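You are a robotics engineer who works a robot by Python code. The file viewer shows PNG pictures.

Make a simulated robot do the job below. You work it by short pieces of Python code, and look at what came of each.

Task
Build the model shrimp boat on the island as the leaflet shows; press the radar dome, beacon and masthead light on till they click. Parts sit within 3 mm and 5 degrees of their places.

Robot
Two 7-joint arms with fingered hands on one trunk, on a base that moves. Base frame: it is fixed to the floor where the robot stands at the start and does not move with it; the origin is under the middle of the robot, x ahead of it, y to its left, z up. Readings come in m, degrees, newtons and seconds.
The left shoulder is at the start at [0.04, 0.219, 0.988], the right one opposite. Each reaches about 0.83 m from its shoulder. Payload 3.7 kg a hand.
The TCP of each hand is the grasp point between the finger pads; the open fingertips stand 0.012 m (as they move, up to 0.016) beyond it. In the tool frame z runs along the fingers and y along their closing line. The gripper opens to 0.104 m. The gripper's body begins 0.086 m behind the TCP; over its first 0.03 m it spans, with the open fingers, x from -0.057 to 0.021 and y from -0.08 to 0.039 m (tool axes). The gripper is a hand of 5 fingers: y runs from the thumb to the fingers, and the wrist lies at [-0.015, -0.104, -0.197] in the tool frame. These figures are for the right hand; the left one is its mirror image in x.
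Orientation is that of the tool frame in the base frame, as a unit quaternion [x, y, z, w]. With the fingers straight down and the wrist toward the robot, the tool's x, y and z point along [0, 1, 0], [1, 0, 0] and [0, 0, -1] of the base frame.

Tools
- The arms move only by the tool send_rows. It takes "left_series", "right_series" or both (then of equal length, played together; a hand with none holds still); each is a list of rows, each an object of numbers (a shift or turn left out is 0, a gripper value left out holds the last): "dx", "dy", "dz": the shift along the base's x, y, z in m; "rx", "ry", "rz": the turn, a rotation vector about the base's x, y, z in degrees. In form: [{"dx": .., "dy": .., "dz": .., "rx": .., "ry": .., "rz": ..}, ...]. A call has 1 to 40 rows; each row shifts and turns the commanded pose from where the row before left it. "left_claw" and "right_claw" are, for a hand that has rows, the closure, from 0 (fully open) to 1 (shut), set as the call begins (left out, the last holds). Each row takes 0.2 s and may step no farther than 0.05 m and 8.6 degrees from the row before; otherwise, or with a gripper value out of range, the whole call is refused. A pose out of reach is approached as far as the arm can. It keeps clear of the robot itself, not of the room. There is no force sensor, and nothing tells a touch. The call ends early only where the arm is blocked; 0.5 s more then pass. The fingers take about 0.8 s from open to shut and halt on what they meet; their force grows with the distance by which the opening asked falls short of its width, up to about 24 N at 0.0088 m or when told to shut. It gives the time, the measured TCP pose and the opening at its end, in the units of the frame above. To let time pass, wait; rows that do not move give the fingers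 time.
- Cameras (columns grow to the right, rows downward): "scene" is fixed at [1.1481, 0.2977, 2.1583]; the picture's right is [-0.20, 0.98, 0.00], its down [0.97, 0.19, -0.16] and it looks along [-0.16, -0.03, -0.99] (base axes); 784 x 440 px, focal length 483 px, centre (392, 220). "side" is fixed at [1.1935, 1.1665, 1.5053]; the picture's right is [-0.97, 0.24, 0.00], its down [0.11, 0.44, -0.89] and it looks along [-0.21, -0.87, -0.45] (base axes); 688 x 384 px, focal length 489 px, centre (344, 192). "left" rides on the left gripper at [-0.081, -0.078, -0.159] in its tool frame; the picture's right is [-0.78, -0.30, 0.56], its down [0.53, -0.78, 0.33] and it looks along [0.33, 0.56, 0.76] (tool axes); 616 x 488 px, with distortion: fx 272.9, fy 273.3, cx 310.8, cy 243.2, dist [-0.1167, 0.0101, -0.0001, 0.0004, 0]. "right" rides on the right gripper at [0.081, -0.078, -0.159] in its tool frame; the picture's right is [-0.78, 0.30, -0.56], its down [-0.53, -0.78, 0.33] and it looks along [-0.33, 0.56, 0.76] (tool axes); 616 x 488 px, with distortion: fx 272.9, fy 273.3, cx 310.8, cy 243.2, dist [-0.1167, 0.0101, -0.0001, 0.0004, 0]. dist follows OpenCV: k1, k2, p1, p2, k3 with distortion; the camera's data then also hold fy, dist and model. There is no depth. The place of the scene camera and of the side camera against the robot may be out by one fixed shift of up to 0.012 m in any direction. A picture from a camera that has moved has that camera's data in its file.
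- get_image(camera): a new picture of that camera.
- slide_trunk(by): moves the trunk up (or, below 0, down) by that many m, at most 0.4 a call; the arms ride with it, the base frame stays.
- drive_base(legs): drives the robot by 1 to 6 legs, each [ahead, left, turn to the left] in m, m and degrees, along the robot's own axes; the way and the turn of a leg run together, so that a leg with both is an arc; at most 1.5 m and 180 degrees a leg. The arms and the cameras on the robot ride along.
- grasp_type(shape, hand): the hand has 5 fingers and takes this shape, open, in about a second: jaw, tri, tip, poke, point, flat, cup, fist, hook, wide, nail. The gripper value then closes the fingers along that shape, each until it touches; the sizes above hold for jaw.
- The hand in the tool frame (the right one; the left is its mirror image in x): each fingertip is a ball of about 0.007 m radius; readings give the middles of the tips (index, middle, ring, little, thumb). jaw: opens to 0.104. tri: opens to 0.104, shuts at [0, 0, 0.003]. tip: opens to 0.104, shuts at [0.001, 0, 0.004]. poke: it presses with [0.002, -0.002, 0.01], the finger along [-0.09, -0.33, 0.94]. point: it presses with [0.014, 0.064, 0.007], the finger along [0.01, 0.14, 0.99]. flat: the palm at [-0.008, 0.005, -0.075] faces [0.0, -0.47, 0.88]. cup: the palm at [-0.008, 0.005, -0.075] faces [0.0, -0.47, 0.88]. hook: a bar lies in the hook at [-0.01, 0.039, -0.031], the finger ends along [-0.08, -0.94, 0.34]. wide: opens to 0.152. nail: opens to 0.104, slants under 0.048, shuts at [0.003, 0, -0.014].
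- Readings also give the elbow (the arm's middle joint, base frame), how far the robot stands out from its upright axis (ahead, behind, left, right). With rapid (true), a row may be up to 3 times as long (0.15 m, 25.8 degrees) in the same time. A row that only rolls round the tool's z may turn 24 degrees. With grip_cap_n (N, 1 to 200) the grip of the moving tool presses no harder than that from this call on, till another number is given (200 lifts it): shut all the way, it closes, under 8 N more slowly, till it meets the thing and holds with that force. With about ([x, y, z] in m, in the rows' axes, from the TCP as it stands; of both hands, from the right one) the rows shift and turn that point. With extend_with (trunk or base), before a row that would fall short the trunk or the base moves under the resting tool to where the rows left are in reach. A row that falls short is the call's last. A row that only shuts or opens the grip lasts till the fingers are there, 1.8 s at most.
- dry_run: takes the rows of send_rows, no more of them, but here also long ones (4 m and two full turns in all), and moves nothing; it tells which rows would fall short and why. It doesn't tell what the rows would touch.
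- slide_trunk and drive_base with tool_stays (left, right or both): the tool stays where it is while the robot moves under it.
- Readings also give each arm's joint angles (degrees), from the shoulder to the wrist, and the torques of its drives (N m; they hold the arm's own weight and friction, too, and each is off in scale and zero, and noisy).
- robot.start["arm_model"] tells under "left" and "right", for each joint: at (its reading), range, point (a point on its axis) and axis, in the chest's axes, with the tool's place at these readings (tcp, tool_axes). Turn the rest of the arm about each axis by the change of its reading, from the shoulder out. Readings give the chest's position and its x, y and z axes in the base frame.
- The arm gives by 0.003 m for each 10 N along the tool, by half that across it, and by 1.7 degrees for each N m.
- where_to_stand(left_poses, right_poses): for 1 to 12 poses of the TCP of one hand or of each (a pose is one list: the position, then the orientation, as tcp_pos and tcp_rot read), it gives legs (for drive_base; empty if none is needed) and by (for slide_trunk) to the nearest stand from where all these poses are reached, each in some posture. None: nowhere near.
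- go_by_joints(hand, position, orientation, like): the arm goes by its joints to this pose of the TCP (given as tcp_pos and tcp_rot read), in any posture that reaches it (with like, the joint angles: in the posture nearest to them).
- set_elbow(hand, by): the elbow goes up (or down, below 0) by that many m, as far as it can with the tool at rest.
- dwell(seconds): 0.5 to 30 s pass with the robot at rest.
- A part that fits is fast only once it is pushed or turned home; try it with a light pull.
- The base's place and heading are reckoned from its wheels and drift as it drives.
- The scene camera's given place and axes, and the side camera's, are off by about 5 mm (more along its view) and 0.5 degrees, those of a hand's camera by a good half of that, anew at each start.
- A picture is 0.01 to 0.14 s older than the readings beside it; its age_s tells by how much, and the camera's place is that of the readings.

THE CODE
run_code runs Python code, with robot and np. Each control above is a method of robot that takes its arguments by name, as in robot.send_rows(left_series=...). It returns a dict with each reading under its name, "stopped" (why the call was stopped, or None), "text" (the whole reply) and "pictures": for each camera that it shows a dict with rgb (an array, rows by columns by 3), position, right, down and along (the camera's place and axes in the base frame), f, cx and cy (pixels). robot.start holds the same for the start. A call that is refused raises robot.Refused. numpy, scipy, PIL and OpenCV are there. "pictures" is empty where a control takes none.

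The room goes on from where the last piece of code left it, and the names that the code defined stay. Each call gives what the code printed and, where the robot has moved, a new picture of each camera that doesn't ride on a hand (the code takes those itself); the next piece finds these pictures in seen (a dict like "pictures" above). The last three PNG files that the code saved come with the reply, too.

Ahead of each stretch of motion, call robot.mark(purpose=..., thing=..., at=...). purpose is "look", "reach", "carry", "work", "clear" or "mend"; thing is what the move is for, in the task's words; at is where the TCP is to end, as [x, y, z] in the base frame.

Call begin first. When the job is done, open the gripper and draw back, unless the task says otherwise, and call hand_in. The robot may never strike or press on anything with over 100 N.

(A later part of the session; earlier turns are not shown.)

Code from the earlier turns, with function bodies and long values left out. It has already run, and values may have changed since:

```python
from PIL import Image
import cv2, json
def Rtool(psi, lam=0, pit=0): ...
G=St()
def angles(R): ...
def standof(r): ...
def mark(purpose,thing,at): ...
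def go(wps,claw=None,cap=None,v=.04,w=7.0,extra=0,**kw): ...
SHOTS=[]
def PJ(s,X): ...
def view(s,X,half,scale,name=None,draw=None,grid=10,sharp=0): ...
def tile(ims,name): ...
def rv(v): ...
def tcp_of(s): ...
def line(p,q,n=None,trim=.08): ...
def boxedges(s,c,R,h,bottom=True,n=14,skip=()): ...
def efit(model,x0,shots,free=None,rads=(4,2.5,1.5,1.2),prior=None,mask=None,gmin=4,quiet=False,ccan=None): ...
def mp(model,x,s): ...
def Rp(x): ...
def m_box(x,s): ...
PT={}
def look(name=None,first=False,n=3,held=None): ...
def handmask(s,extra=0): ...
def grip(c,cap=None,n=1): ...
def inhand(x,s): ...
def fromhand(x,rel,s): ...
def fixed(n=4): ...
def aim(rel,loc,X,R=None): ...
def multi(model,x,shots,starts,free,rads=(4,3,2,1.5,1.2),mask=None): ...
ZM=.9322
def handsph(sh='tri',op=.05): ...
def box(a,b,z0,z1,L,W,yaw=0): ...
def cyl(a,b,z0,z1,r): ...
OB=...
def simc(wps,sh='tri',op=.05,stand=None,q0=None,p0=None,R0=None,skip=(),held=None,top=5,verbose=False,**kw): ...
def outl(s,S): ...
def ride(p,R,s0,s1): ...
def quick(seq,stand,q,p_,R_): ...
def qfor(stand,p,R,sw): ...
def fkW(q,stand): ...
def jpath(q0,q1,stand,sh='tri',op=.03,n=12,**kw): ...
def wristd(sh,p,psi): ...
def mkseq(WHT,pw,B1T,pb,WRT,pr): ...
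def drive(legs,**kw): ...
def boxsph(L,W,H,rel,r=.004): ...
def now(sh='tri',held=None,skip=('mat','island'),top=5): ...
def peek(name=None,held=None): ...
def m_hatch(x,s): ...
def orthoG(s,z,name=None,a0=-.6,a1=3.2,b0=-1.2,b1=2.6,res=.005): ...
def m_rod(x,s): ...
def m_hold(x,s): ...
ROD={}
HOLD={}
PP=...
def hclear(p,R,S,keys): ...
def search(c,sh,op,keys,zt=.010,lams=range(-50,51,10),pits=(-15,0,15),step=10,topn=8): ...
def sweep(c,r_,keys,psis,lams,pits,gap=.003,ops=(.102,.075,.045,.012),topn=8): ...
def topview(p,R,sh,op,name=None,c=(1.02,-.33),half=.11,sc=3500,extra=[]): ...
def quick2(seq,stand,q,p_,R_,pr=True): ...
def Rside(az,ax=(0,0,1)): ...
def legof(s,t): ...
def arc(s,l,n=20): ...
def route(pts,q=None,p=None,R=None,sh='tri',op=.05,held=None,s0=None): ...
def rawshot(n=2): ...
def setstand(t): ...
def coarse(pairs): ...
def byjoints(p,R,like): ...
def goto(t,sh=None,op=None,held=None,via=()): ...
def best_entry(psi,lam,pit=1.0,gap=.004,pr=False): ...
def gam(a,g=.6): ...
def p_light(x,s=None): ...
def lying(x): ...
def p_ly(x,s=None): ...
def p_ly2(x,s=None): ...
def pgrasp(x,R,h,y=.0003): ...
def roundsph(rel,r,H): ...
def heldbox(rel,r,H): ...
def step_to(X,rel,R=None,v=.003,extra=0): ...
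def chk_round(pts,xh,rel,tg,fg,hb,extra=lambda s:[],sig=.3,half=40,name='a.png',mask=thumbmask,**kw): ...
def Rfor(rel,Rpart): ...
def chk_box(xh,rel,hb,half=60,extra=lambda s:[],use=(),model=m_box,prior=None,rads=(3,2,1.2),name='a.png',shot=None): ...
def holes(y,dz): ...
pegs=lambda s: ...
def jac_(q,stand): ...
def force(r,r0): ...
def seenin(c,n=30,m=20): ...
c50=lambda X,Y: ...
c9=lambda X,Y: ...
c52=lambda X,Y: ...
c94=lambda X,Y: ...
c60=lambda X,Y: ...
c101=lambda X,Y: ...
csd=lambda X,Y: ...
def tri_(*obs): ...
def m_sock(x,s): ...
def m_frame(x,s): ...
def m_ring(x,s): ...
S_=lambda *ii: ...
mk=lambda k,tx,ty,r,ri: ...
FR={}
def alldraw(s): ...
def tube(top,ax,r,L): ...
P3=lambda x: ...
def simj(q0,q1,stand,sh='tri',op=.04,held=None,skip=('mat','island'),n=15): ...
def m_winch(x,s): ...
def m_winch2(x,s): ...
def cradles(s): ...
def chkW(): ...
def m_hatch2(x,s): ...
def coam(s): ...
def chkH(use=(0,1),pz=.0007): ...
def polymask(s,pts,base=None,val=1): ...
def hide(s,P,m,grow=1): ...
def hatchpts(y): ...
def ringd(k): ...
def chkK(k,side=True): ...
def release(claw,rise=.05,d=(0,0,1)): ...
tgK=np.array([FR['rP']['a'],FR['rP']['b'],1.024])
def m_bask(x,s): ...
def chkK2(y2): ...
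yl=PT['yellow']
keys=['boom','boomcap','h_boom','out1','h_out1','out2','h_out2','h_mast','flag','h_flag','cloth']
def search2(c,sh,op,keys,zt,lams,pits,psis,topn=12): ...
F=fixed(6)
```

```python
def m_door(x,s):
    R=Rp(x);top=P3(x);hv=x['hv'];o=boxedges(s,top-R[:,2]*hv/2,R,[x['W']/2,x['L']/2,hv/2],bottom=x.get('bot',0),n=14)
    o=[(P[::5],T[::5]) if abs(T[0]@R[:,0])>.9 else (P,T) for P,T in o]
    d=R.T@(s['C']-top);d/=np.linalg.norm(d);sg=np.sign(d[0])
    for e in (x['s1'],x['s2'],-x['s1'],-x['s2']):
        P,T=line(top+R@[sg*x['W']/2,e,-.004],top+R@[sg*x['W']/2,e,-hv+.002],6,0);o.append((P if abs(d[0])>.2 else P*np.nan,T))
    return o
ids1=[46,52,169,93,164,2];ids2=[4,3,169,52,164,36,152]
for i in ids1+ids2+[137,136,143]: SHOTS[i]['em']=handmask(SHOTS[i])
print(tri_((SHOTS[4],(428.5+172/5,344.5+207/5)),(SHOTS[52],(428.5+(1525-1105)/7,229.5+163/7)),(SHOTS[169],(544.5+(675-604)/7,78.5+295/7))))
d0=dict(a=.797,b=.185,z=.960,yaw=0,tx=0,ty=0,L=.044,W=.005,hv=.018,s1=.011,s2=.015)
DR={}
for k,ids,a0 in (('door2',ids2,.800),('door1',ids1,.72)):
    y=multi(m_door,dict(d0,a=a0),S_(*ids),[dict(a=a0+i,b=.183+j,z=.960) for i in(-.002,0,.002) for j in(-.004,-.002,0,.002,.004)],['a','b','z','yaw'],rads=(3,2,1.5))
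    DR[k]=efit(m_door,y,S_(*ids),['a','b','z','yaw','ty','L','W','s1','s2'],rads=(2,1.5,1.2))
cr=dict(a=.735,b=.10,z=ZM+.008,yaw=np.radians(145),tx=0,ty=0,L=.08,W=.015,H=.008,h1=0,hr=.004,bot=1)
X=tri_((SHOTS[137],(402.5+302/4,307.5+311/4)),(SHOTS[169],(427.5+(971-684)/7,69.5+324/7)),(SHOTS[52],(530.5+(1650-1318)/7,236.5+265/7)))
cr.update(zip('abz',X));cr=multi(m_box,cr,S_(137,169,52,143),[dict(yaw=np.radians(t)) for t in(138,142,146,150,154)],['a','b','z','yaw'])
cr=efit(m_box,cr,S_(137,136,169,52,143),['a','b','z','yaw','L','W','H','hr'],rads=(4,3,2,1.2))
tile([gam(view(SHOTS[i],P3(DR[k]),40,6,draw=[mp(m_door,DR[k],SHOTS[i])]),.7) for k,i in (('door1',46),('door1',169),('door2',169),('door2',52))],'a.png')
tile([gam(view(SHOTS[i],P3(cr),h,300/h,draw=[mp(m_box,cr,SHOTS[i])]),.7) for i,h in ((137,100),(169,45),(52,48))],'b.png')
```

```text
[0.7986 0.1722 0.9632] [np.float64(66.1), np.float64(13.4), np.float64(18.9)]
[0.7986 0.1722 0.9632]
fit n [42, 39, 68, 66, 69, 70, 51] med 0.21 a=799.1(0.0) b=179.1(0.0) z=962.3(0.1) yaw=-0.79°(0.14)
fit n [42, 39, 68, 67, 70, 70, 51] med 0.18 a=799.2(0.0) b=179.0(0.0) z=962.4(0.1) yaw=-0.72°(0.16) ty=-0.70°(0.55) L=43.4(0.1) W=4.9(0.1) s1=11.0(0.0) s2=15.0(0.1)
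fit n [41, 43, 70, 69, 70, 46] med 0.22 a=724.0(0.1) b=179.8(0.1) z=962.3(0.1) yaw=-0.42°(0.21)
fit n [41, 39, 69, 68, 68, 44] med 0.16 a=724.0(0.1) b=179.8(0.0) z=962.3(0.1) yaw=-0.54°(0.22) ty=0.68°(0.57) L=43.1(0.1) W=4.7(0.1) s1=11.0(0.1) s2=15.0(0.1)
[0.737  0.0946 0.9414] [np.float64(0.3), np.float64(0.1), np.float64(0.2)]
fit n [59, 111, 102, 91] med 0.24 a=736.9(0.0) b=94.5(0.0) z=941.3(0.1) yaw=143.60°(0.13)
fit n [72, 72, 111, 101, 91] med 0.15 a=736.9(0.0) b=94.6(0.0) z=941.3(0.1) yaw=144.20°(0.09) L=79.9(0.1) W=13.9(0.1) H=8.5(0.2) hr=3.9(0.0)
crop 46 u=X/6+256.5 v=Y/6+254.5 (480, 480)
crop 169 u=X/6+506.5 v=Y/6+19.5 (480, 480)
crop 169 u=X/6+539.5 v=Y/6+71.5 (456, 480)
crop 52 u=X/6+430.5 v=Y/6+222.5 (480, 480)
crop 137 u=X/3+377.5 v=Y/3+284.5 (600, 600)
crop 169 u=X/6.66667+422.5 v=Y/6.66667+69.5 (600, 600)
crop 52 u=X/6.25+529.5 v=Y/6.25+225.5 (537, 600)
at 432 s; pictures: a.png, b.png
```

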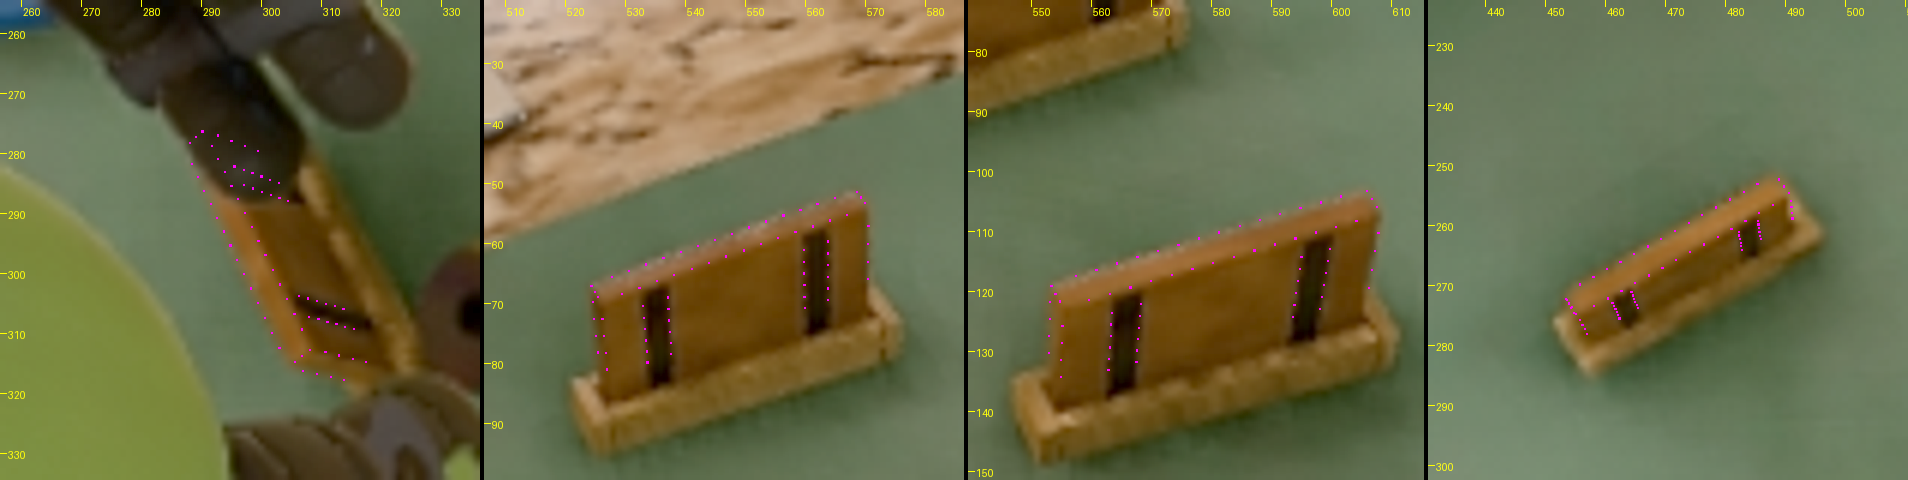

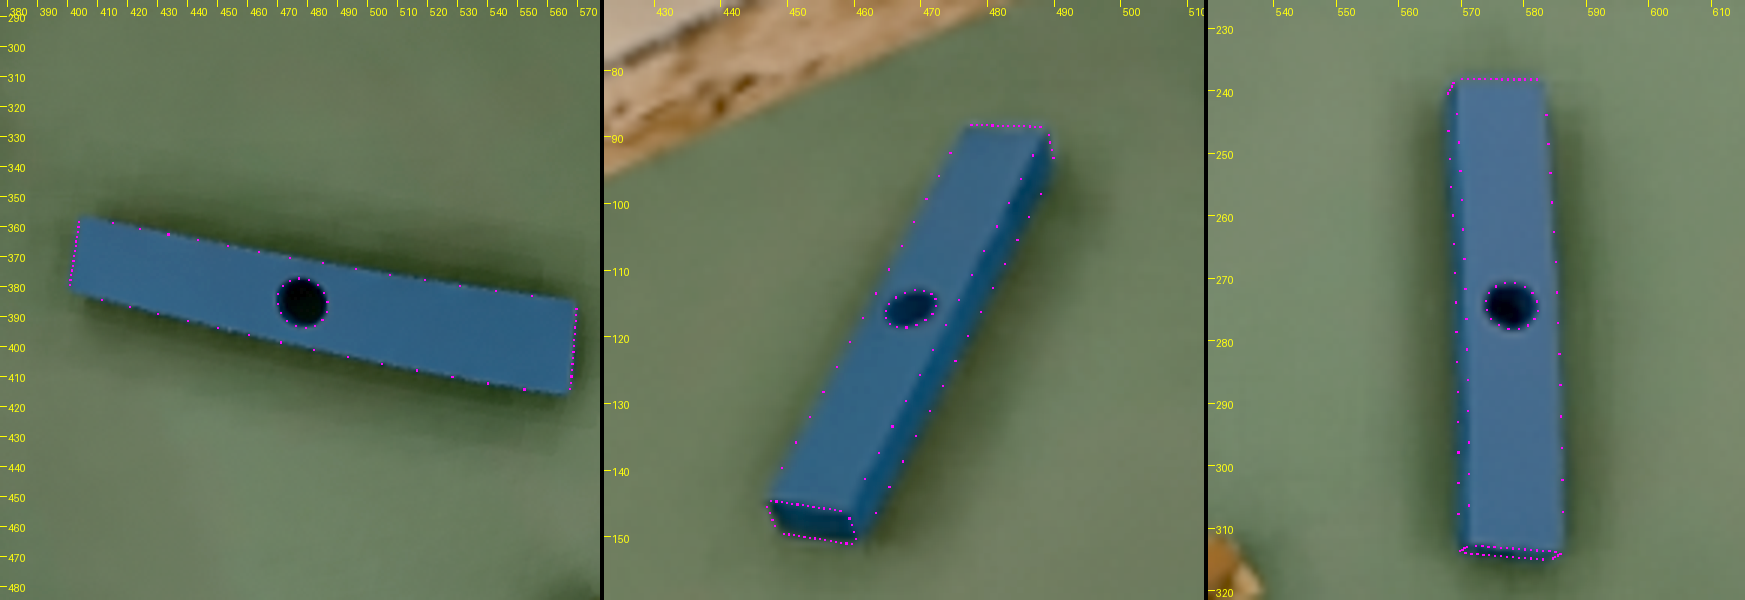

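```python
for k in DR: DR[k].update(L=.0436,W=.005,ty=0);OB[k]=box(DR[k]['a'],DR[k]['b'],ZM,.9623,.006,.044);OB['h_'+k]=box(DR[k]['a'],DR[k]['b'],ZM,.9415,.013,.052)
OB['cross']=box(cr['a'],cr['b'],ZM,.9413,.08,.014,144.2)
C2=(1.497,.495,138,1.222)
pu=G.p+[0,0,.08];Ru=Rtool(185,0,1.5);q,_,_=simc([(pu,Ru)],'tri',.03,skip=('mat','island'))
L=route([(1.745,.27,113),C2[:3]],q=q,p=pu,R=Ru,op=.03)
p1_,R1_=ride(pu,Ru,standof(G.last),C2);print(p1_,angles(R1_))
Rd=Rtool(179.4,0,1.5)
def dgr(x,R,h=.008): return P3(x)-[0,0,h]-R@[0,-.0005,.0037]
for k,sl in (('door2','slS'),('door1','slP')):
  pd=dgr(DR[k],Rd);ps=dgr(dict(FR[sl],z=1.0475),Rd)
  print(k,'cart');q2,_,_=simc([(pd+[0,0,.06],Rd),(pd,Rd)],'tri',.02,stand=C2,q0=q,p0=p1_,R0=R1_,skip=('mat','island',k))
  for sw in (-85,-70):
    qh=qfor(C2,pd+[0,0,.06],Rd,sw);print(sw,np.round(qh));simj(q,qh,C2,op=.03)
    q2,_,_=simc([(pd,Rd)],'tri',.02,stand=C2,q0=qh,p0=pd+[0,0,.06],R0=Rd,skip=('mat','island',k))
    q3,_,_=simc([(pd+[0,0,.05],Rd),(np.array([.85,.10,1.09]),Rd),(ps+[-.02,0,.055],Rd),(ps+[0,0,.03],Rd),(ps,Rd)],'tri',.016,stand=C2,q0=q2,p0=pd,R0=Rd,skip=('mat','island',k,'h_'+k))
```

```text
rows 4 margin [ 49.  31.  51.  61.  49.  69. 160.] dmax 0.488 end q [ 121.   10.   96.   82. -115.  -46.  -12.] sw -61 | bkP/thumb@0 38.9 bkS/thumb@0 43.2 fs/thumb@0 44.8 knob/thumb@0 51.1 hatch/thumb@0 52.2
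[ 0.433 -0.193  8.037] base centre to st1 0.274 | arm ('beacon', 'thumb') 46 hand ends [0.97 0.33 1.16]
[ 0.33   0.072 25.   ] base centre to isl 0.239 | arm ('beacon', 'middle') 60 hand ends [0.76 0.22 1.16]
[0.7636 0.2244 1.163 ] [-141.96    0.      1.5 ]
door2 cart
rows 9 margin [27. 34. 22. 52. 51. 72. 60.] dmax 0.481 end q [ 141.   46.  125.   89.  -81.  -24. -112.] sw -12 | h_door2/thumb@8 9.0 door1/middle@8 32.1 h_door1/middle@8 39.3 funnel/wrist@8 39.6 os2/wrist@8 39.9
-85 [ 93.  24.  93.  91. -55. -76. -80.]
path [[0.76, 0.22, 1.16], [0.78, 0.22, 1.11], [0.79, 0.22, 1.07], [0.79, 0.21, 1.04], [0.8, 0.19, 1.02]] zmin 1.019 | door2/thumb@1.0 49 hull/thumb@1.0 61 door1/middle@1.0 66 beacon/fore@1.0 66
rows 2 margin [ 80.  48.  46.  54. 112.  41.  89.] dmax 0.463 end q [ 87.  25. 101.  89. -49. -72. -83.] sw -84 | h_door2/thumb@1 9.0 dome/fore@1 17.6 beacon/fore@1 18.5 p2/fore@1 30.0 whroof/fore@1 31.7
rows 12 margin [ 65.  48.  48.  38. 100.   9.  57.] dmax 0.461 end q [ 103.   52.   84.  106.  -62. -101. -115.] sw -81 | hatch/middle@11 5.0 hull/thumb@11 5.8 slS/thumb@11 8.5 knob/middle@11 9.2 co/middle@11 9.7
-70 [104.  26. 100.  91. -63. -67. -86.]
path [[0.76, 0.22, 1.16], [0.78, 0.22, 1.12], [0.79, 0.22, 1.08], [0.79, 0.21, 1.05], [0.8, 0.19, 1.03]] zmin 1.019 | door2/thumb@1.0 49 hull/thumb@1.0 61 door1/middle@1.0 66 h_door2/thumb@1.0 68
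rows 2 margin [ 69.  50.  39.  54. 105.  50.  82.] dmax 0.463 end q [ 98.  28. 108.  89. -56. -63. -90.] sw -69 | h_door2/thumb@1 9.0 dome/fore@1 31.1 door1/middle@1 32.1 beacon/fore@1 36.9 funnel/fore@1 37.5
rows 12 margin [49. 49. 42. 38. 91. 21. 53.] dmax 0.461 end q [ 120.   50.   79.  106.  -71.  -90. -119.] sw -67 | hatch/middle@11 5.0 hull/thumb@11 5.8 slS/thumb@11 8.5 knob/middle@11 9.2 co/middle@11 9.7
door1 cart
rows 9 margin [41. 36. 16. 63. 51. 71. 91.] dmax 0.531 end q [123.  46. 131.  67. -98. -29. -81.] sw -22 | h_door1/thumb@8 8.9 door2/thumb@8 37.2 cross/middle@8 42.6 h_door2/thumb@8 44.0 dome/fore@8 77.3
-85 [ 92.  31.  94.  69. -59. -68. -66.]
path [[0.76, 0.22, 1.16], [0.75, 0.22, 1.12], [0.74, 0.22, 1.09], [0.74, 0.21, 1.05], [0.73, 0.19, 1.03]] zmin 1.019 | door1/thumb@1.0 49 door2/thumb@1.0 66 h_door1/thumb@1.0 68 beacon/fore@1.0 70
rows 2 margin [ 81.  54.  46.  65. 108.  50. 103.] dmax 0.531 end q [ 86.  32. 101.  67. -54. -63. -69.] sw -85 | h_door1/thumb@1 8.9 beacon/fore@1 28.7 dome/fore@1 35.4 door2/thumb@1 37.2 p1/fore@1 42.6
rows 11 margin [ 64.  53.  49.  52. 102.  22.  72.] dmax 0.529 end q [ 103.   48.   87.   92.  -60.  -90. -100.] sw -79 | hatch/thumb@10 5.6 hull/index@10 5.9 slP/thumb@10 8.5 co/thumb@10 10.2 knob/thumb@10 14.2
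-70 [102.  32. 101.  69. -69. -60. -71.]
path [[0.76, 0.22, 1.16], [0.75, 0.22, 1.12], [0.74, 0.22, 1.09], [0.74, 0.21, 1.06], [0.73, 0.19, 1.03]] zmin 1.019 | door1/thumb@1.0 49 door2/thumb@1.0 66 h_door1/thumb@1.0 68 h_door2/thumb@1.0 80
rows 2 margin [72. 56. 38. 65. 98. 57. 97.] dmax 0.531 end q [ 95.  34. 109.  67. -64. -55. -75.] sw -69 | h_door1/thumb@1 8.9 door2/thumb@1 37.2 cross/middle@1 42.6 h_door2/thumb@1 44.0 beacon/fore@1 48.3
rows 11 margin [49. 54. 41. 52. 91. 32. 67.] dmax 0.529 end q [ 118.   48.   86.   92.  -70.  -80. -105.] sw -64 | hatch/thumb@10 5.6 hull/index@10 5.9 slP/thumb@10 8.5 co/thumb@10 10.2 knob/thumb@10 14.2
at 432 s; pictures: none, as the robot has not moved
```

```python
pd=dgr(DR['door2'],Rd);mark('reach','trawl door',pd)
go([(pu,Ru)],claw=.80)
r=goto(C2[:3],via=[(1.745,.27,113)])
s=look(first=True);C2=standof(G.last);print(C2)
qh=qfor(C2,pd+[0,0,.045],Rd,-60);simj(G.last['left_joint angles'],qh,C2,op=.022);Image.fromarray(s['rgb']).save('a.png')
```

```text
t 432.8 stop None tcp [ 0.94   -0.0303  1.1644] [-175.15    0.02    1.65] err [-1.3 -1.4 -0.5] w 0.0188 J [121.9, 9.4, 96.4, 83.3, -114.8, -45.2, -12.7] sw -61 d 0.483 leaf 0.463 stand [  1.704  -0.202 104.963   1.221]
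[ 0.433 -0.193  8.037] base centre to st1 0.274 | arm ('beacon', 'thumb') 45 hand ends [0.97 0.33 1.16]
[ 0.33   0.072 25.   ] base centre to isl 0.239 | arm ('beacon', 'middle') 59 hand ends [0.76 0.22 1.16]
drive t 438.5 None 
t 438.5 stop None tcp [0.7703 0.2019 1.1638] [-142.07   -0.09    1.59] err [0. 0. 0.] w 0.0188 J [122.0, 9.3, 96.4, 83.5, -114.8, -45.1, -12.7] sw -60 d 0.482 leaf 0.308 stand [  1.503   0.473 138.163   1.222]
shot 171 {'g': 585, 'd': 18} med 0.14 sd [0.08 0.08 0.05] TCP [0.7648 0.2204 1.1634] [-141.99    0.01    1.61] vs cmd [ 0.17 -1.67 -0.43] [-0.09 -0.05  0.09]
(np.float64(1.4979132918704876), np.float64(0.4916631926878053), 138.19772808411557, np.float64(1.2218))
path [[0.77, 0.22, 1.17], [0.78, 0.22, 1.12], [0.79, 0.21, 1.08], [0.79, 0.21, 1.05], [0.8, 0.19, 1.02]] zmin 1.004 | door2/thumb@1.0 33 h_door2/thumb@1.0 52 door1/middle@1.0 58 hull/thumb@1.0 60
at 439 s; pictures: scene, side, a.png
```

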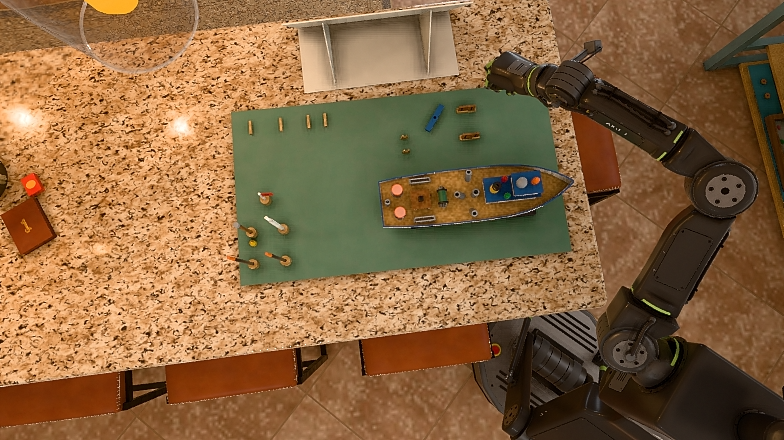

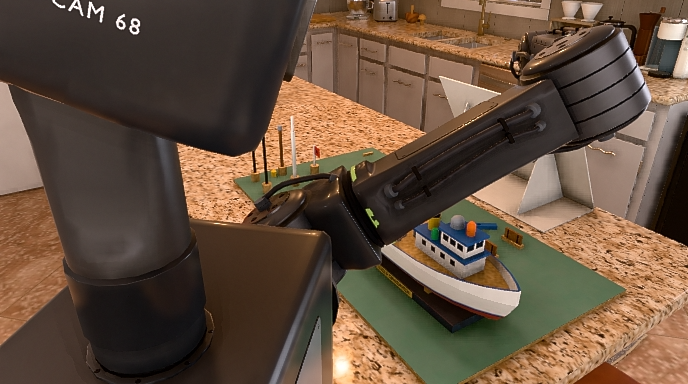

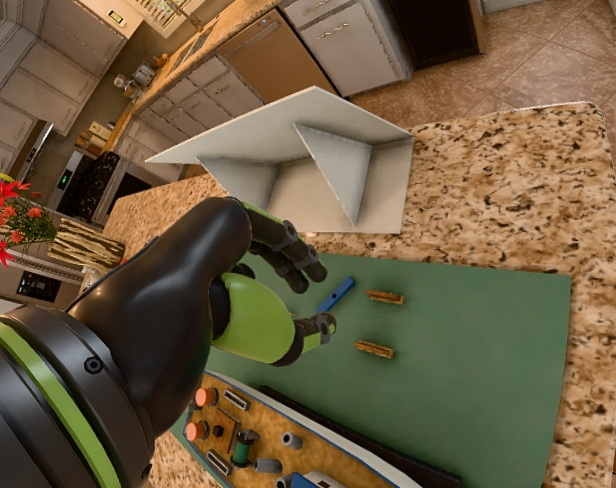

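```python
qh=qfor(C2,pd+[0,0,.035],Rd,-58)
byjoints(pd+[0,0,.035],Rd,qh)
s=look();s['em']=handmask(s);d2=efit(m_door,DR['door2'],[s],['a','b','yaw'],rads=(2,1.5,1.2))
simc([(pd,Rd)],'tri',.02,skip=('mat','island','door2'))
gam(view(s,P3(d2),55,8,draw=[mp(m_door,d2,s)]),.7).save('a.png')
```

```text
t 440.7 stop None tcp [0.8001 0.1791 0.993 ] [179.28   0.19   1.58] err [ 1.3  0.1 -0.1] w 0.0189 J [108.4, 26.4, 105.8, 92.3, -63.8, -60.2, -91.9] sw -61 d 0.452 leaf 0.294 stand [  1.498   0.492 138.198   1.22 ]
time_s: 440.7
left_tcp_pos: [0.6889, 0.3843, 0.993]
left_tcp_rot: [0.797, -0.604, -0.007, 0.012]
left_gripper_width: 0.0189
left_shape: tri
left_fingertips: [[-0.0081, 0.0167, 0.0034], [0.0098, 0.0174, 0.0044], [0.0241, -0.0073, -0.056], [0.0357, -0.0086, -0.0622], [0.0001, -0.0177, 0.0031]]
left_jo
shot 172 {'g': 406, 'd': 0} med 0.08 sd [0.09 0.17 0.12] TCP [0.7994 0.1786 0.9928] [179.29   0.11   1.54] vs cmd [ 0.68 -0.37 -0.3 ] [-0.11  0.04 -0.1 ]
fit n [43] med 0.12 a=799.3(0.1) b=179.6(0.1) yaw=-0.94°(0.52)
rows 1 margin [ 66.  52.  36.  55. 104.  57.  78.] dmax 0.462 end q [104.  29. 111.  89. -60. -58. -94.] sw -61 | h_door2/thumb@0 9.0 door1/middle@0 32.1 dome/fore@0 36.6 h_door1/middle@0 39.3 funnel/wrist@0 39.6
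crop 172 u=X/8+281.5 v=Y/8+249.5 (880, 880)
at 441 s; pictures: scene, side, a.png
```

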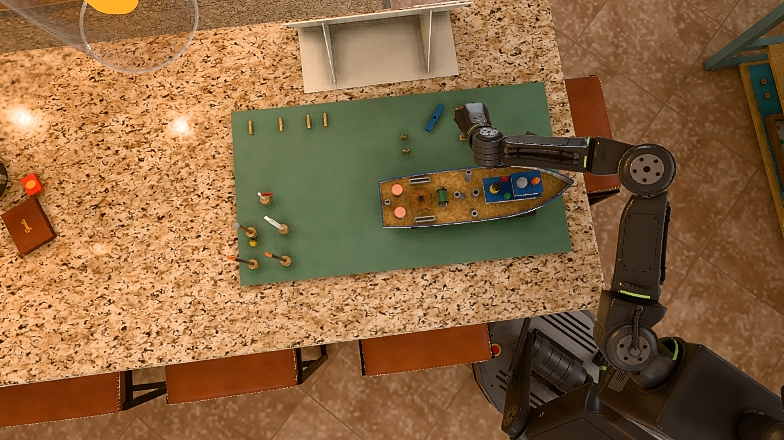

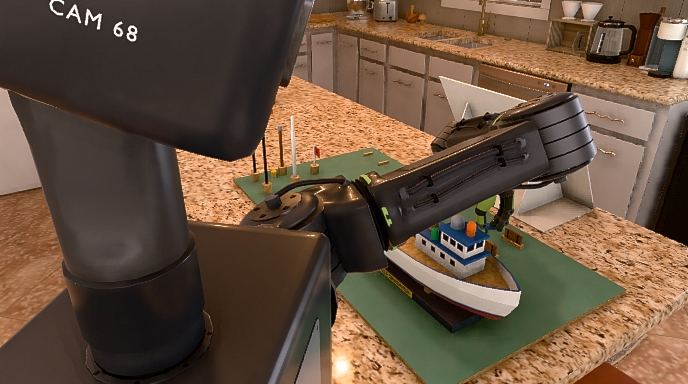

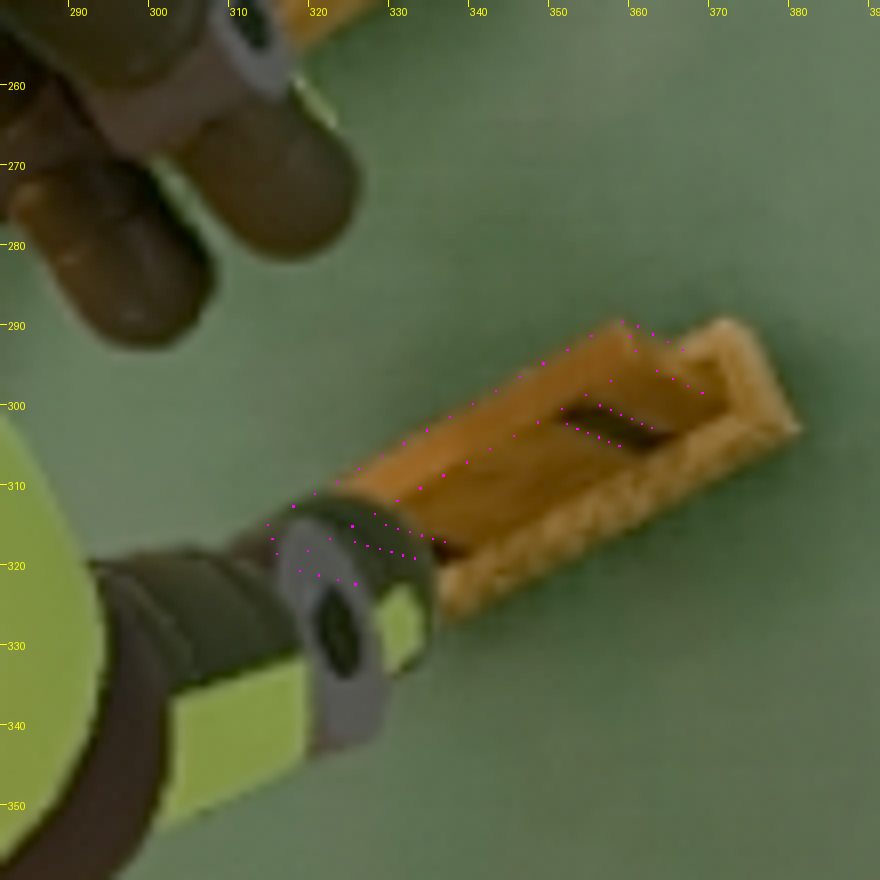

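```python
Rd=Rtool(179.2,0,2.0);pd=dgr(d2,Rd,.0085)
go([(pd,Rd)],v=.015)
s=look();s['em']=handmask(s);d3=efit(m_door,d2,[s],['a','b','yaw'],rads=(2,1.5,1.2));p,R=tcp_of(s);e=R.T@(P3(d3)-[0,0,.0085]-p);print('in tool',np.round(e*1e3,2))
assert abs(e[0])<.0025 and abs(e[1]+.0005)<.0015
grip(1,5,n=4)
s=look();s['em']=handmask(s);xd=efit(m_door,d3,[s],['a','b','yaw','ty'],rads=(2,1.5,1.2),prior=dict(ty=.1));relD=inhand(xd,s);print(relD)
imA=gam(view(s,P3(xd),45,9,draw=[mp(m_door,xd,s)]),.7)
mark('carry','trawl door',dgr(dict(FR['slS'],z=1.0475),Rd))
go([(G.p+[0,0,.03],G.R)],v=.012)
hb=np.array([relD[0]+relD[1]@[i*.005,j*.024,k] for i in(-1,1) for j in(-1,1) for k in(-.032,.002)])
s=look(held=hb);s['em']=handmask(s);y=efit(m_door,dict(fromhand(xd,relD,s),hv=.030,bot=1),[s],['a','b','z','yaw','tx','ty'],rads=(3,2,1.2),prior=dict(z=.0005,tx=.05,ty=.1));print(inhand(y,s))
tile([imA,gam(view(s,P3(y),45,9,draw=[mp(m_door,y,s)]),.7)],'a.png')
```

```text
t 442.1 stop None tcp [0.7998 0.1787 0.9576] [179.27   0.06   1.97] err [ 0.8 -1.  -0. ] w 0.0189 J [104.4, 28.1, 110.3, 91.5, -58.7, -58.9, -95.2] sw -61 d 0.455 leaf 0.297 stand [  1.498   0.491 138.184   1.22 ]
shot 173 {'g': 376, 'd': 0} med 0.10 sd [0.08 0.16 0.12] TCP [0.7995 0.1783 0.9575] [179.3   -0.06   1.95] vs cmd [ 0.58 -1.37 -0.17] [ 0.06 -0.05  0.1 ]
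fit n [61] med 0.13 a=799.1(0.1) b=179.5(0.1) yaw=-1.07°(0.24)
in tool [-1.18  0.3   3.56]
t 443.7 stop None tcp [0.7997 0.1787 0.9576] [179.27  -0.1    1.95] err [0.2 0.5 0.1] w 0.0002 J [104.4, 28.0, 110.3, 91.5, -58.7, -58.9, -95.2] sw -61 d 0.455 leaf 0.297 stand [  1.498   0.491 138.177   1.22 ]
tips [[-0.0088, 0.0076, 0.0036], [0.0071, 0.0082, 0.0038], [0.0246, -0.0072, -0.0605], [0.0362, -0.0078, -0.0668], [0.0007, -0.009, 0.003]]
shot 174 {'g': 384, 'd': 0} med 0.06 sd [0.07 0.16 0.11] TCP [0.7993 0.1784 0.9574] [179.32  -0.08   1.95] vs cmd [-0.22  0.09 -0.02] [0.02 0.   0.02]
fit n [28] med 0.15 a=800.0(0.3) b=179.0(0.2) yaw=-2.36°(0.44) ty=4.15°(1.43)
(array([-0.0007, -0.0006, -0.005 ]), array([[ 0.0295, -0.9996, -0.0022],
       [-0.9988, -0.0294, -0.0384],
       [ 0.0383,  0.0034, -0.9993]]))
crop 174 u=X/9+265.5 v=Y/9+251.5 (810, 810)
t 445.2 stop None tcp [0.7983 0.1798 0.9877] [179.27  -0.1    1.95] err [-0.9  1.4  0.3] w 0.0001 J [107.5, 26.6, 106.6, 92.5, -62.3, -60.2, -92.7] sw -61 d 0.451 leaf 0.296 stand [  1.498   0.491 138.177   1.222]
shot 175 {'g': 407, 'd': 0} med 0.07 sd [0.08 0.16 0.12] TCP [0.7993 0.1792 0.9881] [179.34  -0.05   1.93] vs cmd [0.07 0.85 0.71] [-0.03 -0.02  0.02]
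fit n [30] med 0.13 a=800.7(0.6) b=180.2(0.6) z=993.0(0.5) yaw=-3.45°(0.70) tx=-3.56°(1.47) ty=1.48°(1.17)
(array([-0.001 , -0.0012, -0.0049]), array([[ 0.0494, -0.9968, -0.0632],
       [-0.9987, -0.0501,  0.0085],
       [-0.0116,  0.0627, -0.998 ]]))
crop 175 u=X/9+266.5 v=Y/9+252.5 (810, 810)
at 445 s; pictures: scene, side, a.png
```

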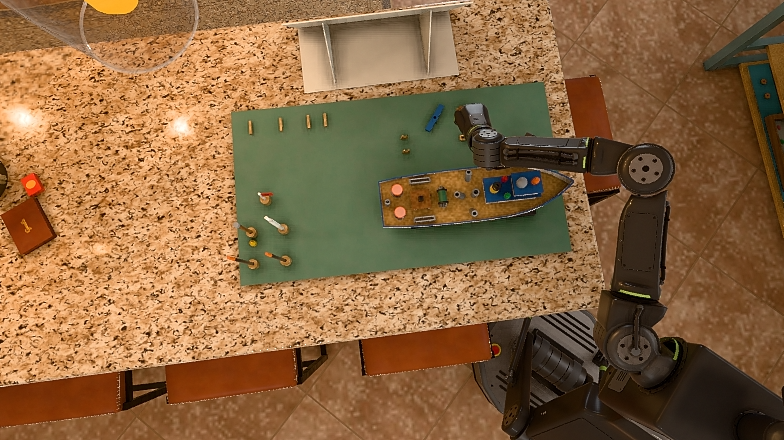

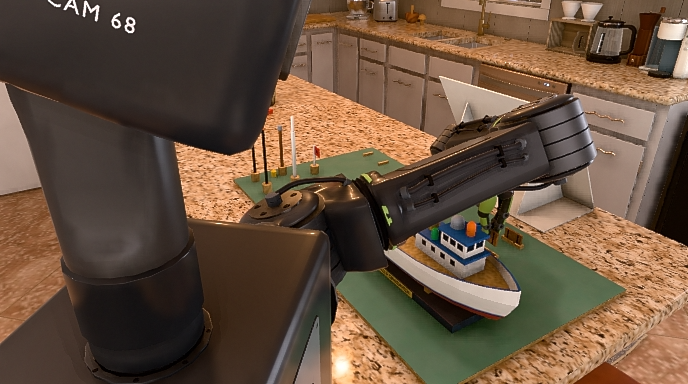

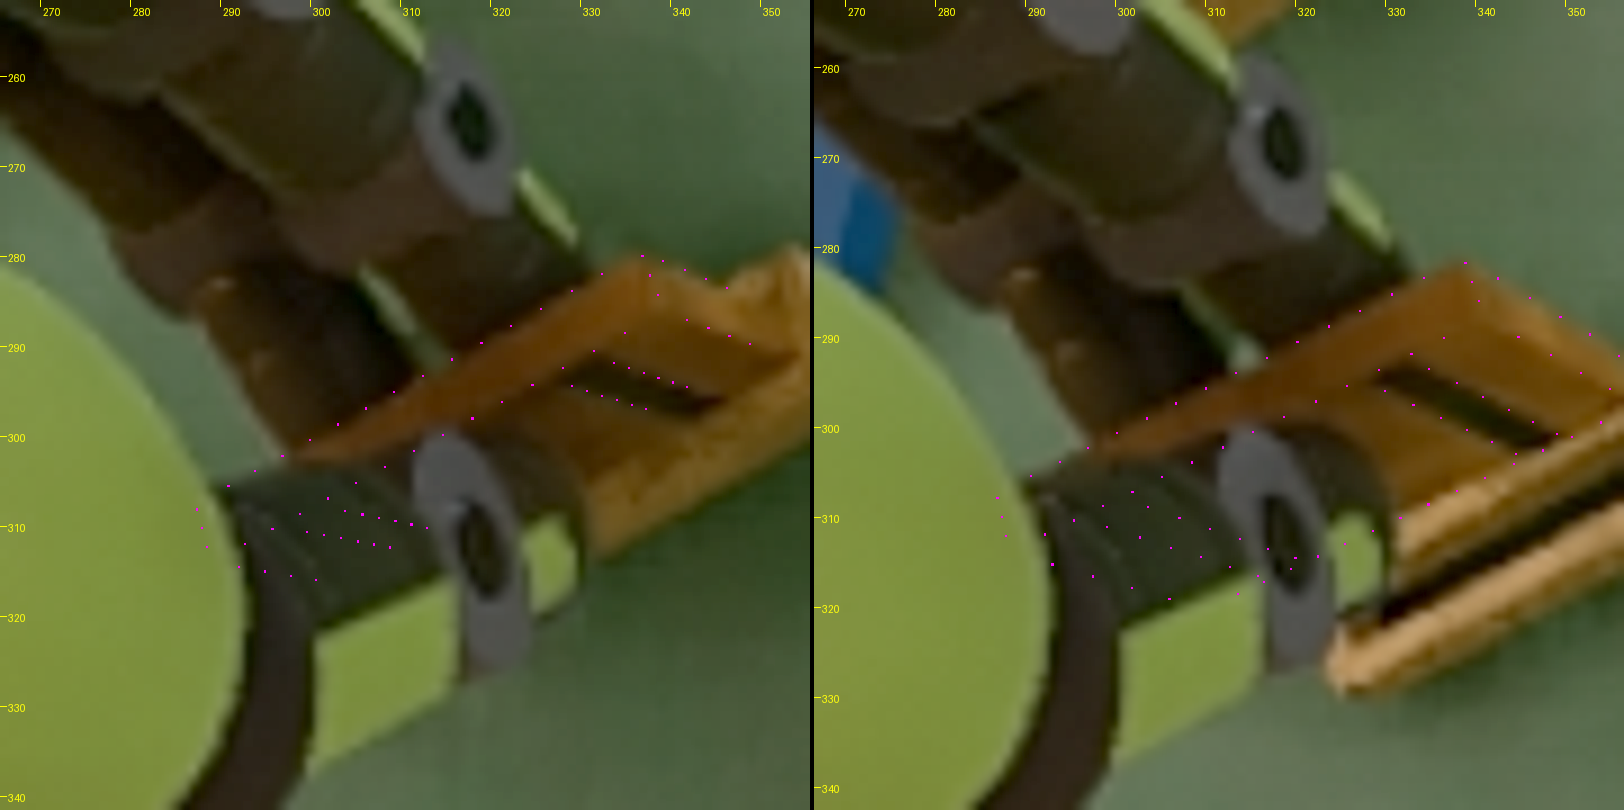

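```python
def m_dh(x,s):
    R=Rp(x);T=lambda i,j,k:P3(x)+R@[i,j,k];w,l,h=x['W']/2,x['L']/2,x['hv']
    o=[line(T(-w,-.012,0),T(-w,l,0),16,.03),line(T(w,.002,0),T(w,l,0),10,.05),line(T(-w,l,0),T(w,l,0),3,.25),line(T(-w,l,0),T(-w,l,-h),14,.08),line(T(w,l,0),T(w,l,-h),10,.1),
       line(T(-w,l,-h),T(w,l,-h),3,.25),line(T(w,-.010,-h),T(w,l,-h),16,.05)]
    return o+[line(T(w,e,-.003),T(w,e,-h+.003),12,.05) for e in(x['s1'],x['s2'])]
def dmask(s):
    m=np.ones((488,616),np.uint8);cv2.fillPoly(m,[np.array([(200,270),(290,300),(311,300),(318,297),(327,298),(332,305),(333,320),(320,345),(200,380)],np.int32)],0);return m
s=SHOTS[175];s['em']=dmask(s)
y0=dict(fromhand(dict(xd,yaw=d3['yaw'],ty=0),inhand(dict(xd,yaw=d3['yaw'],ty=0),SHOTS[174]),s),hv=.030)
ya=efit(m_dh,y0,[s],['a','b','yaw','ty'],rads=(3,2,1.2),prior=dict(ty=.1))
yb=efit(m_dh,ya,[s],['a','b','z','yaw','tx','ty'],rads=(1.5,1.2),prior=dict(z=.0005,tx=.05,ty=.1))
yc=efit(m_dh,ya,[s],['a','b','yaw','ty','hv','s1','s2'],rads=(1.5,1.2),prior=dict(ty=.1))
tile([gam(view(s,P3(y)+[0,.006,-.012],38,12,draw=[mp(m_dh,k,s)]),.7) for k in (ya,yb)],'a.png')
```

```text
fit n [82] med 0.24 a=800.6(0.1) b=179.7(0.1) yaw=-5.01°(0.37) ty=0.88°(0.24)
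fit n [85] med 0.11 a=800.5(0.4) b=180.1(0.3) z=992.9(0.7) yaw=-3.83°(0.41) tx=-3.14°(0.44) ty=1.33°(0.27)
fit n [84] med 0.10 a=800.7(0.1) b=180.5(0.1) yaw=-5.38°(0.40) ty=-2.82°(0.61) hv=25.5(0.6) s1=11.2(0.1) s2=15.1(0.1)
crop 175 u=X/12+289.5 v=Y/12+258.5 (912, 912)
crop 175 u=X/12+289.5 v=Y/12+258.5 (912, 912)
at 445 s; pictures: a.png
```

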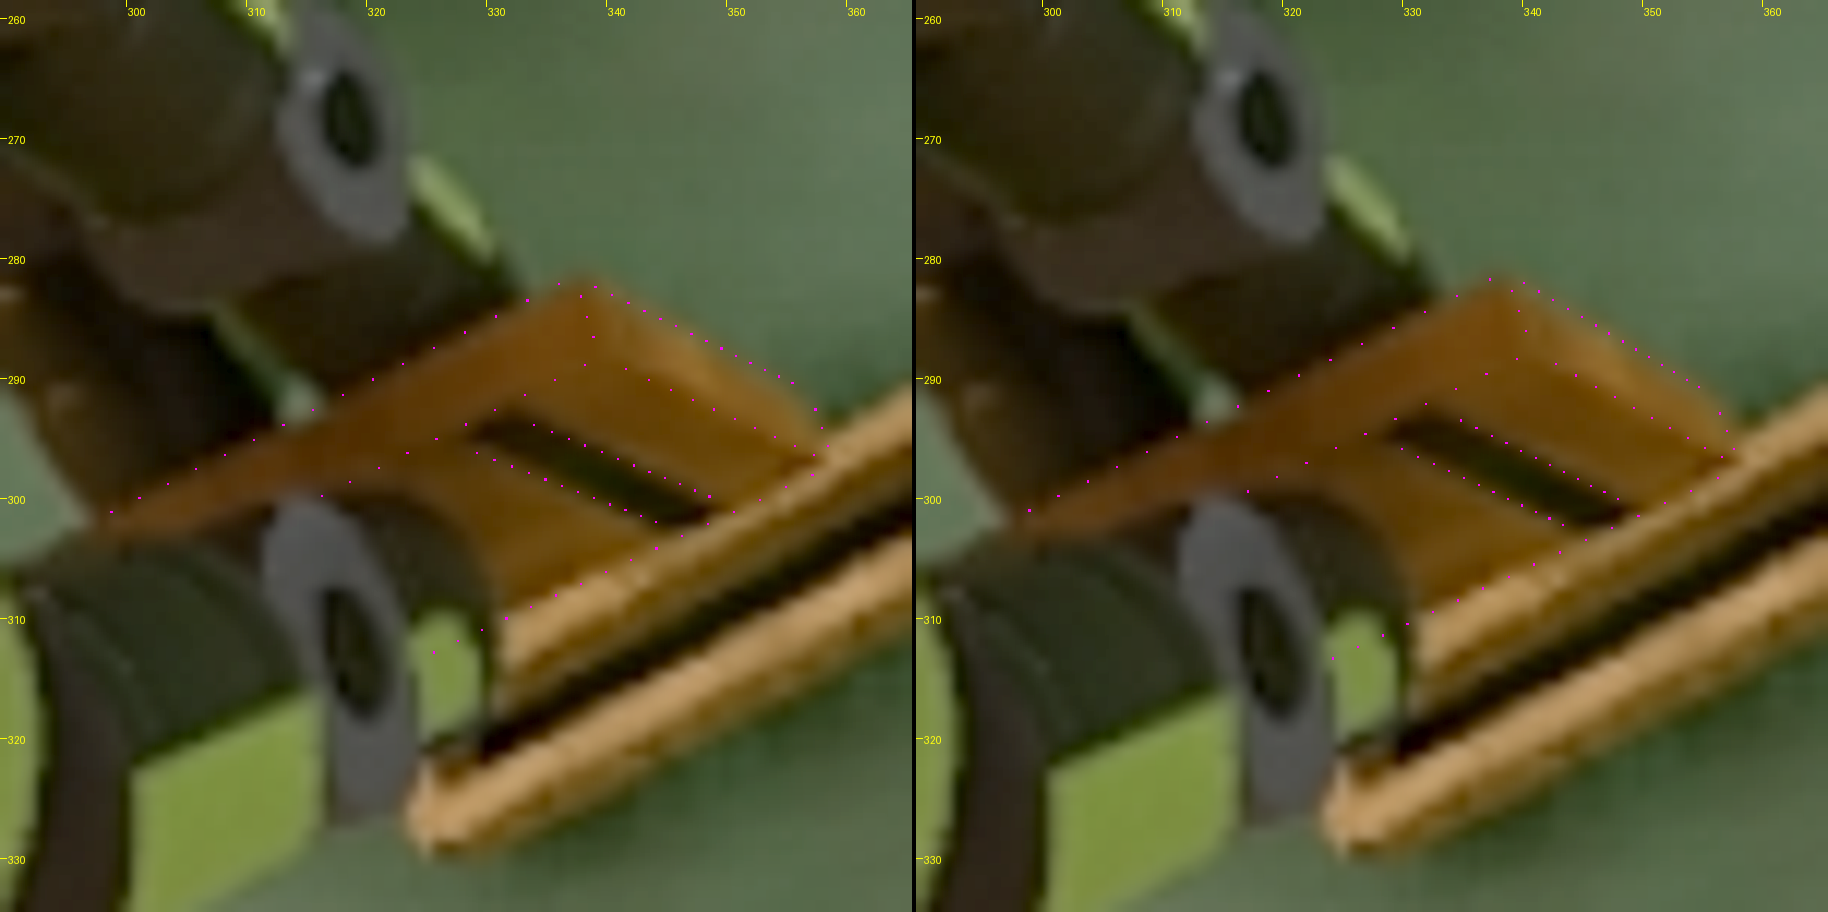

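```python
F=fixed(8);s=SHOTS[175]
hd=efit(m_frame,dict(a=.7992,b=.1793,z=.9415,L=.012,W=.051,t=.003,yaw=np.radians(-.8)),[s,SHOTS[169],SHOTS[4],SHOTS[52]],['a','b','z','yaw','L','t'],rads=(2,1.5,1.2))
def wl(z): return np.array([P3(hd)+Rp(hd)@[-.003,t,z-hd['z']] for t in np.linspace(-.015,.015,12)])
tile([gam(view(s,P3(hd),34,12,draw=[mp(m_frame,hd,s),wl(ZM),wl(ZM+.003)]),.5),gam(view(F[1],P3(yb)-[0,0,.015],20,20,draw=[mp(m_door,dict(yb,bot=1),F[1])]),.6)],'a.png')
P=PJ(s,np.array([P3(hd)+Rp(hd)@[t,.005,0] for t in np.linspace(-.008,.008,33)]))
print([tuple(s['rgb'][int(round(v)),int(round(u))]) for u,v in P[::2]])
```

```text
fit n [53, 48, 51, 46] med 0.23 a=799.2(0.0) b=179.1(0.1) z=940.7(0.1) yaw=-0.79°(0.19) L=12.3(0.1) t=2.8(0.1)
crop 175 u=X/12+311.5 v=Y/12+274.5 (816, 816)
crop side* u=X/20+468.5 v=Y/20+213.5 (800, 800)
[(np.uint8(69), np.uint8(43), np.uint8(11)), (np.uint8(51), np.uint8(32), np.uint8(6)), (np.uint8(41), np.uint8(20), np.uint8(0)), (np.uint8(89), np.uint8(64), np.uint8(27)), (np.uint8(113), np.uint8(82), np.uint8(35)), (np.uint8(87), np.uint8(58), np.uint8(14)), (np.uint8(68), np.uint8(42), np.uint8(3)), (np.uint8(58), np.uint8(41), np.uint8(9)), (np.uint8(41), np.uint8(31), np.uint8(6)), (np.uint8(9), np.uint8(7), np.uint8(0)), (np.uint8(9), np.uint8(4), np.uint8(0)), (np.uint8(83), np.uint8(61), np.uint8(29)), (np.uint8(128), np.uint8(95), np.uint8(51)), (np.uint8(140), np.uint8(102), np.uint8(52)), (np.uint8(101), np.uint8(70), np.uint8(24)), (np.uint8(82), np.uint8(58), np.uint8(15)), (np.uint8(70), np.uint8(57), np.uint8(20))]
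at 445 s; pictures: a.png
```

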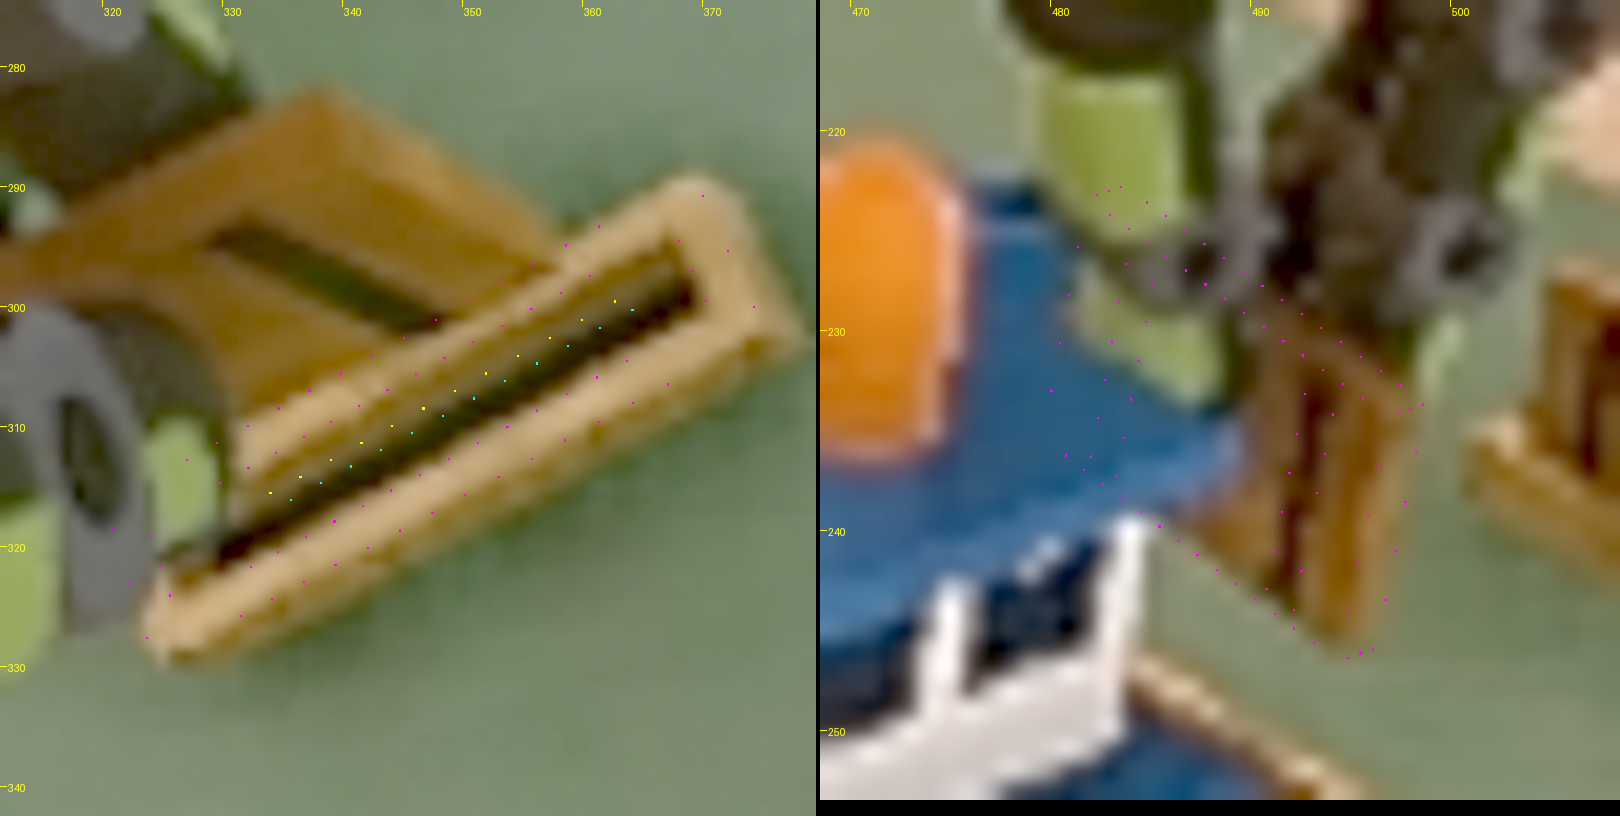

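```python
mk_={F[1]['id']:polymask(F[1],[(491,231),(500,234),(500,250),(486,250),(486,240),(490,238)])}
yj=efit(m_dh,yb,[s,F[1]],['a','b','z','yaw','tx','ty'],rads=(1.5,1.2),prior=dict(z=.0005,tx=.05,ty=.1),mask=mk_)
xd=yj;relD=inhand(yj,s);OB.pop('door2')
heldD=np.array([np.r_[relD[0]+relD[1]@[0,j,k],.0025] for j in np.linspace(-.0195,.0195,7) for k in(-.0275,-.015,-.003)])
def doorgoal(sl,tilt=0):
    Rp_=rv([np.radians(tilt),0,0])@rv([0,0,np.radians(-.12)]);return Rfor(relD,Rp_),np.array([FR[sl]['a'],FR[sl]['b'],1.0263])
Rs,tgS=doorgoal('slS');print(angles(Rs));ps=aim(relD,[0,0,-.03],tgS+[0,0,.007],Rs)
wp=[(np.array([.82,.15,1.07]),G.R),(np.array([.92,.06,1.105]),Rs),(ps+[-.02,.002,.032],Rs),(ps,Rs)]
q,_,_=simc(wp+[(ps-[0,0,.0158],Rs)],'tri',.006,skip=('mat','island'),held=heldD,top=8)
```

```text
fit n [85, 67] med 0.09 a=800.7(0.2) b=180.2(0.2) z=993.1(0.4) yaw=-3.80°(0.41) tx=-3.17°(0.43) ty=1.43°(0.25)
[-176.91   -3.23    0.53]
rows 11 margin [40. 50. 43. 39. 85. 29. 56.] dmax 0.457 end q [ 130.   49.   78.  105.  -76.  -83. -116.] sw -58 | slS/held@10 -5.0 hull/held@10 -0.0 hatch/middle@10 7.2 knob/middle@10 11.2 co/middle@10 11.9 crS/held@9 24.5 bkS/middle@10 25.5 rS/held@10 25.8
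at 445 s; pictures: none, as the robot has not moved
```

```python
go(wp)
def chkD(sl,name='a.png'):
    s=look(held=hb);s['em']=dmask(s);y0=fromhand(xd,relD,s)
    y=efit(m_dh,y0,[s],['a','b','z','yaw','tx','ty'],rads=(2,1.5,1.2),prior=dict(z=.0004,tx=.02,ty=.05))
    DP=np.array([P3(y)+Rp(y)@[i*.0025,j*.0218,k] for i in(-1,1) for j in(-1,1) for k in(0,-.03)])
    f=efit(m_frame,FR[sl],[s],['a','b','yaw'],rads=(1.5,1.2),mask={s['id']:hide(s,DP,handmask(s))},prior=dict(a=.001,b=.001,yaw=.01))
    for nm,k in (('rigid',y0),('fit',y)): print(nm,'fwd/aft bottom',[np.round((P3(k)+Rp(k)@[0,j*.0218,-.03]-[0,j*.0218,0]-P3(FR[sl]))*1e3,2) for j in(1,-1)])
    gam(view(s,P3(y)+[0,.004,-.018],44,11,draw=[mp(m_dh,y,s),mp(m_frame,FR[sl],s)]),.7).save(name);return y
y=chkD('slS');now()
```

```text
t 448.2 stop None tcp [1.0144 0.0265 1.0568] [-177.03   -3.2     0.44] err [-0.4  0.6 -1.4] w 0.0001 J [131.1, 47.1, 74.7, 105.9, -77.9, -84.7, -114.9] sw -59 d 0.400 leaf 0.457 stand [  1.498   0.492 138.185   1.221]
shot 176 {'g': 207, 'd': 62} med 0.17 sd [0.05 0.05 0.05] TCP [1.0148 0.026  1.058 ] [-176.99   -3.14    0.4 ] vs cmd [ 0.05  0.18 -0.26] [-0.09 -0.13 -0.08]
fit n [86] med 0.15 a=1014.6(0.7) b=25.9(0.6) z=1060.5(1.5) yaw=-0.78°(0.48) tx=3.09°(0.53) ty=-1.35°(0.43)
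fit n [21] med 0.12 a=1016.2(0.1) b=26.6(0.1) yaw=-0.10°(0.51)
rigid fwd/aft bottom [array([0.19, 0.14, 6.69]), array([0.03, 0.14, 6.76])]
fit fwd/aft bottom [array([-0.33,  0.9 ,  5.45]), array([-0.89,  0.97,  3.08])]
crop 176 u=X/11+284.5 v=Y/11+255.5 (968, 968)
slS/middle 20.3 hatch/middle 20.8 hull/thumb 22.7 knob/middle 23.2 co/middle 25.7
at 448 s; pictures: scene, side, a.png
```

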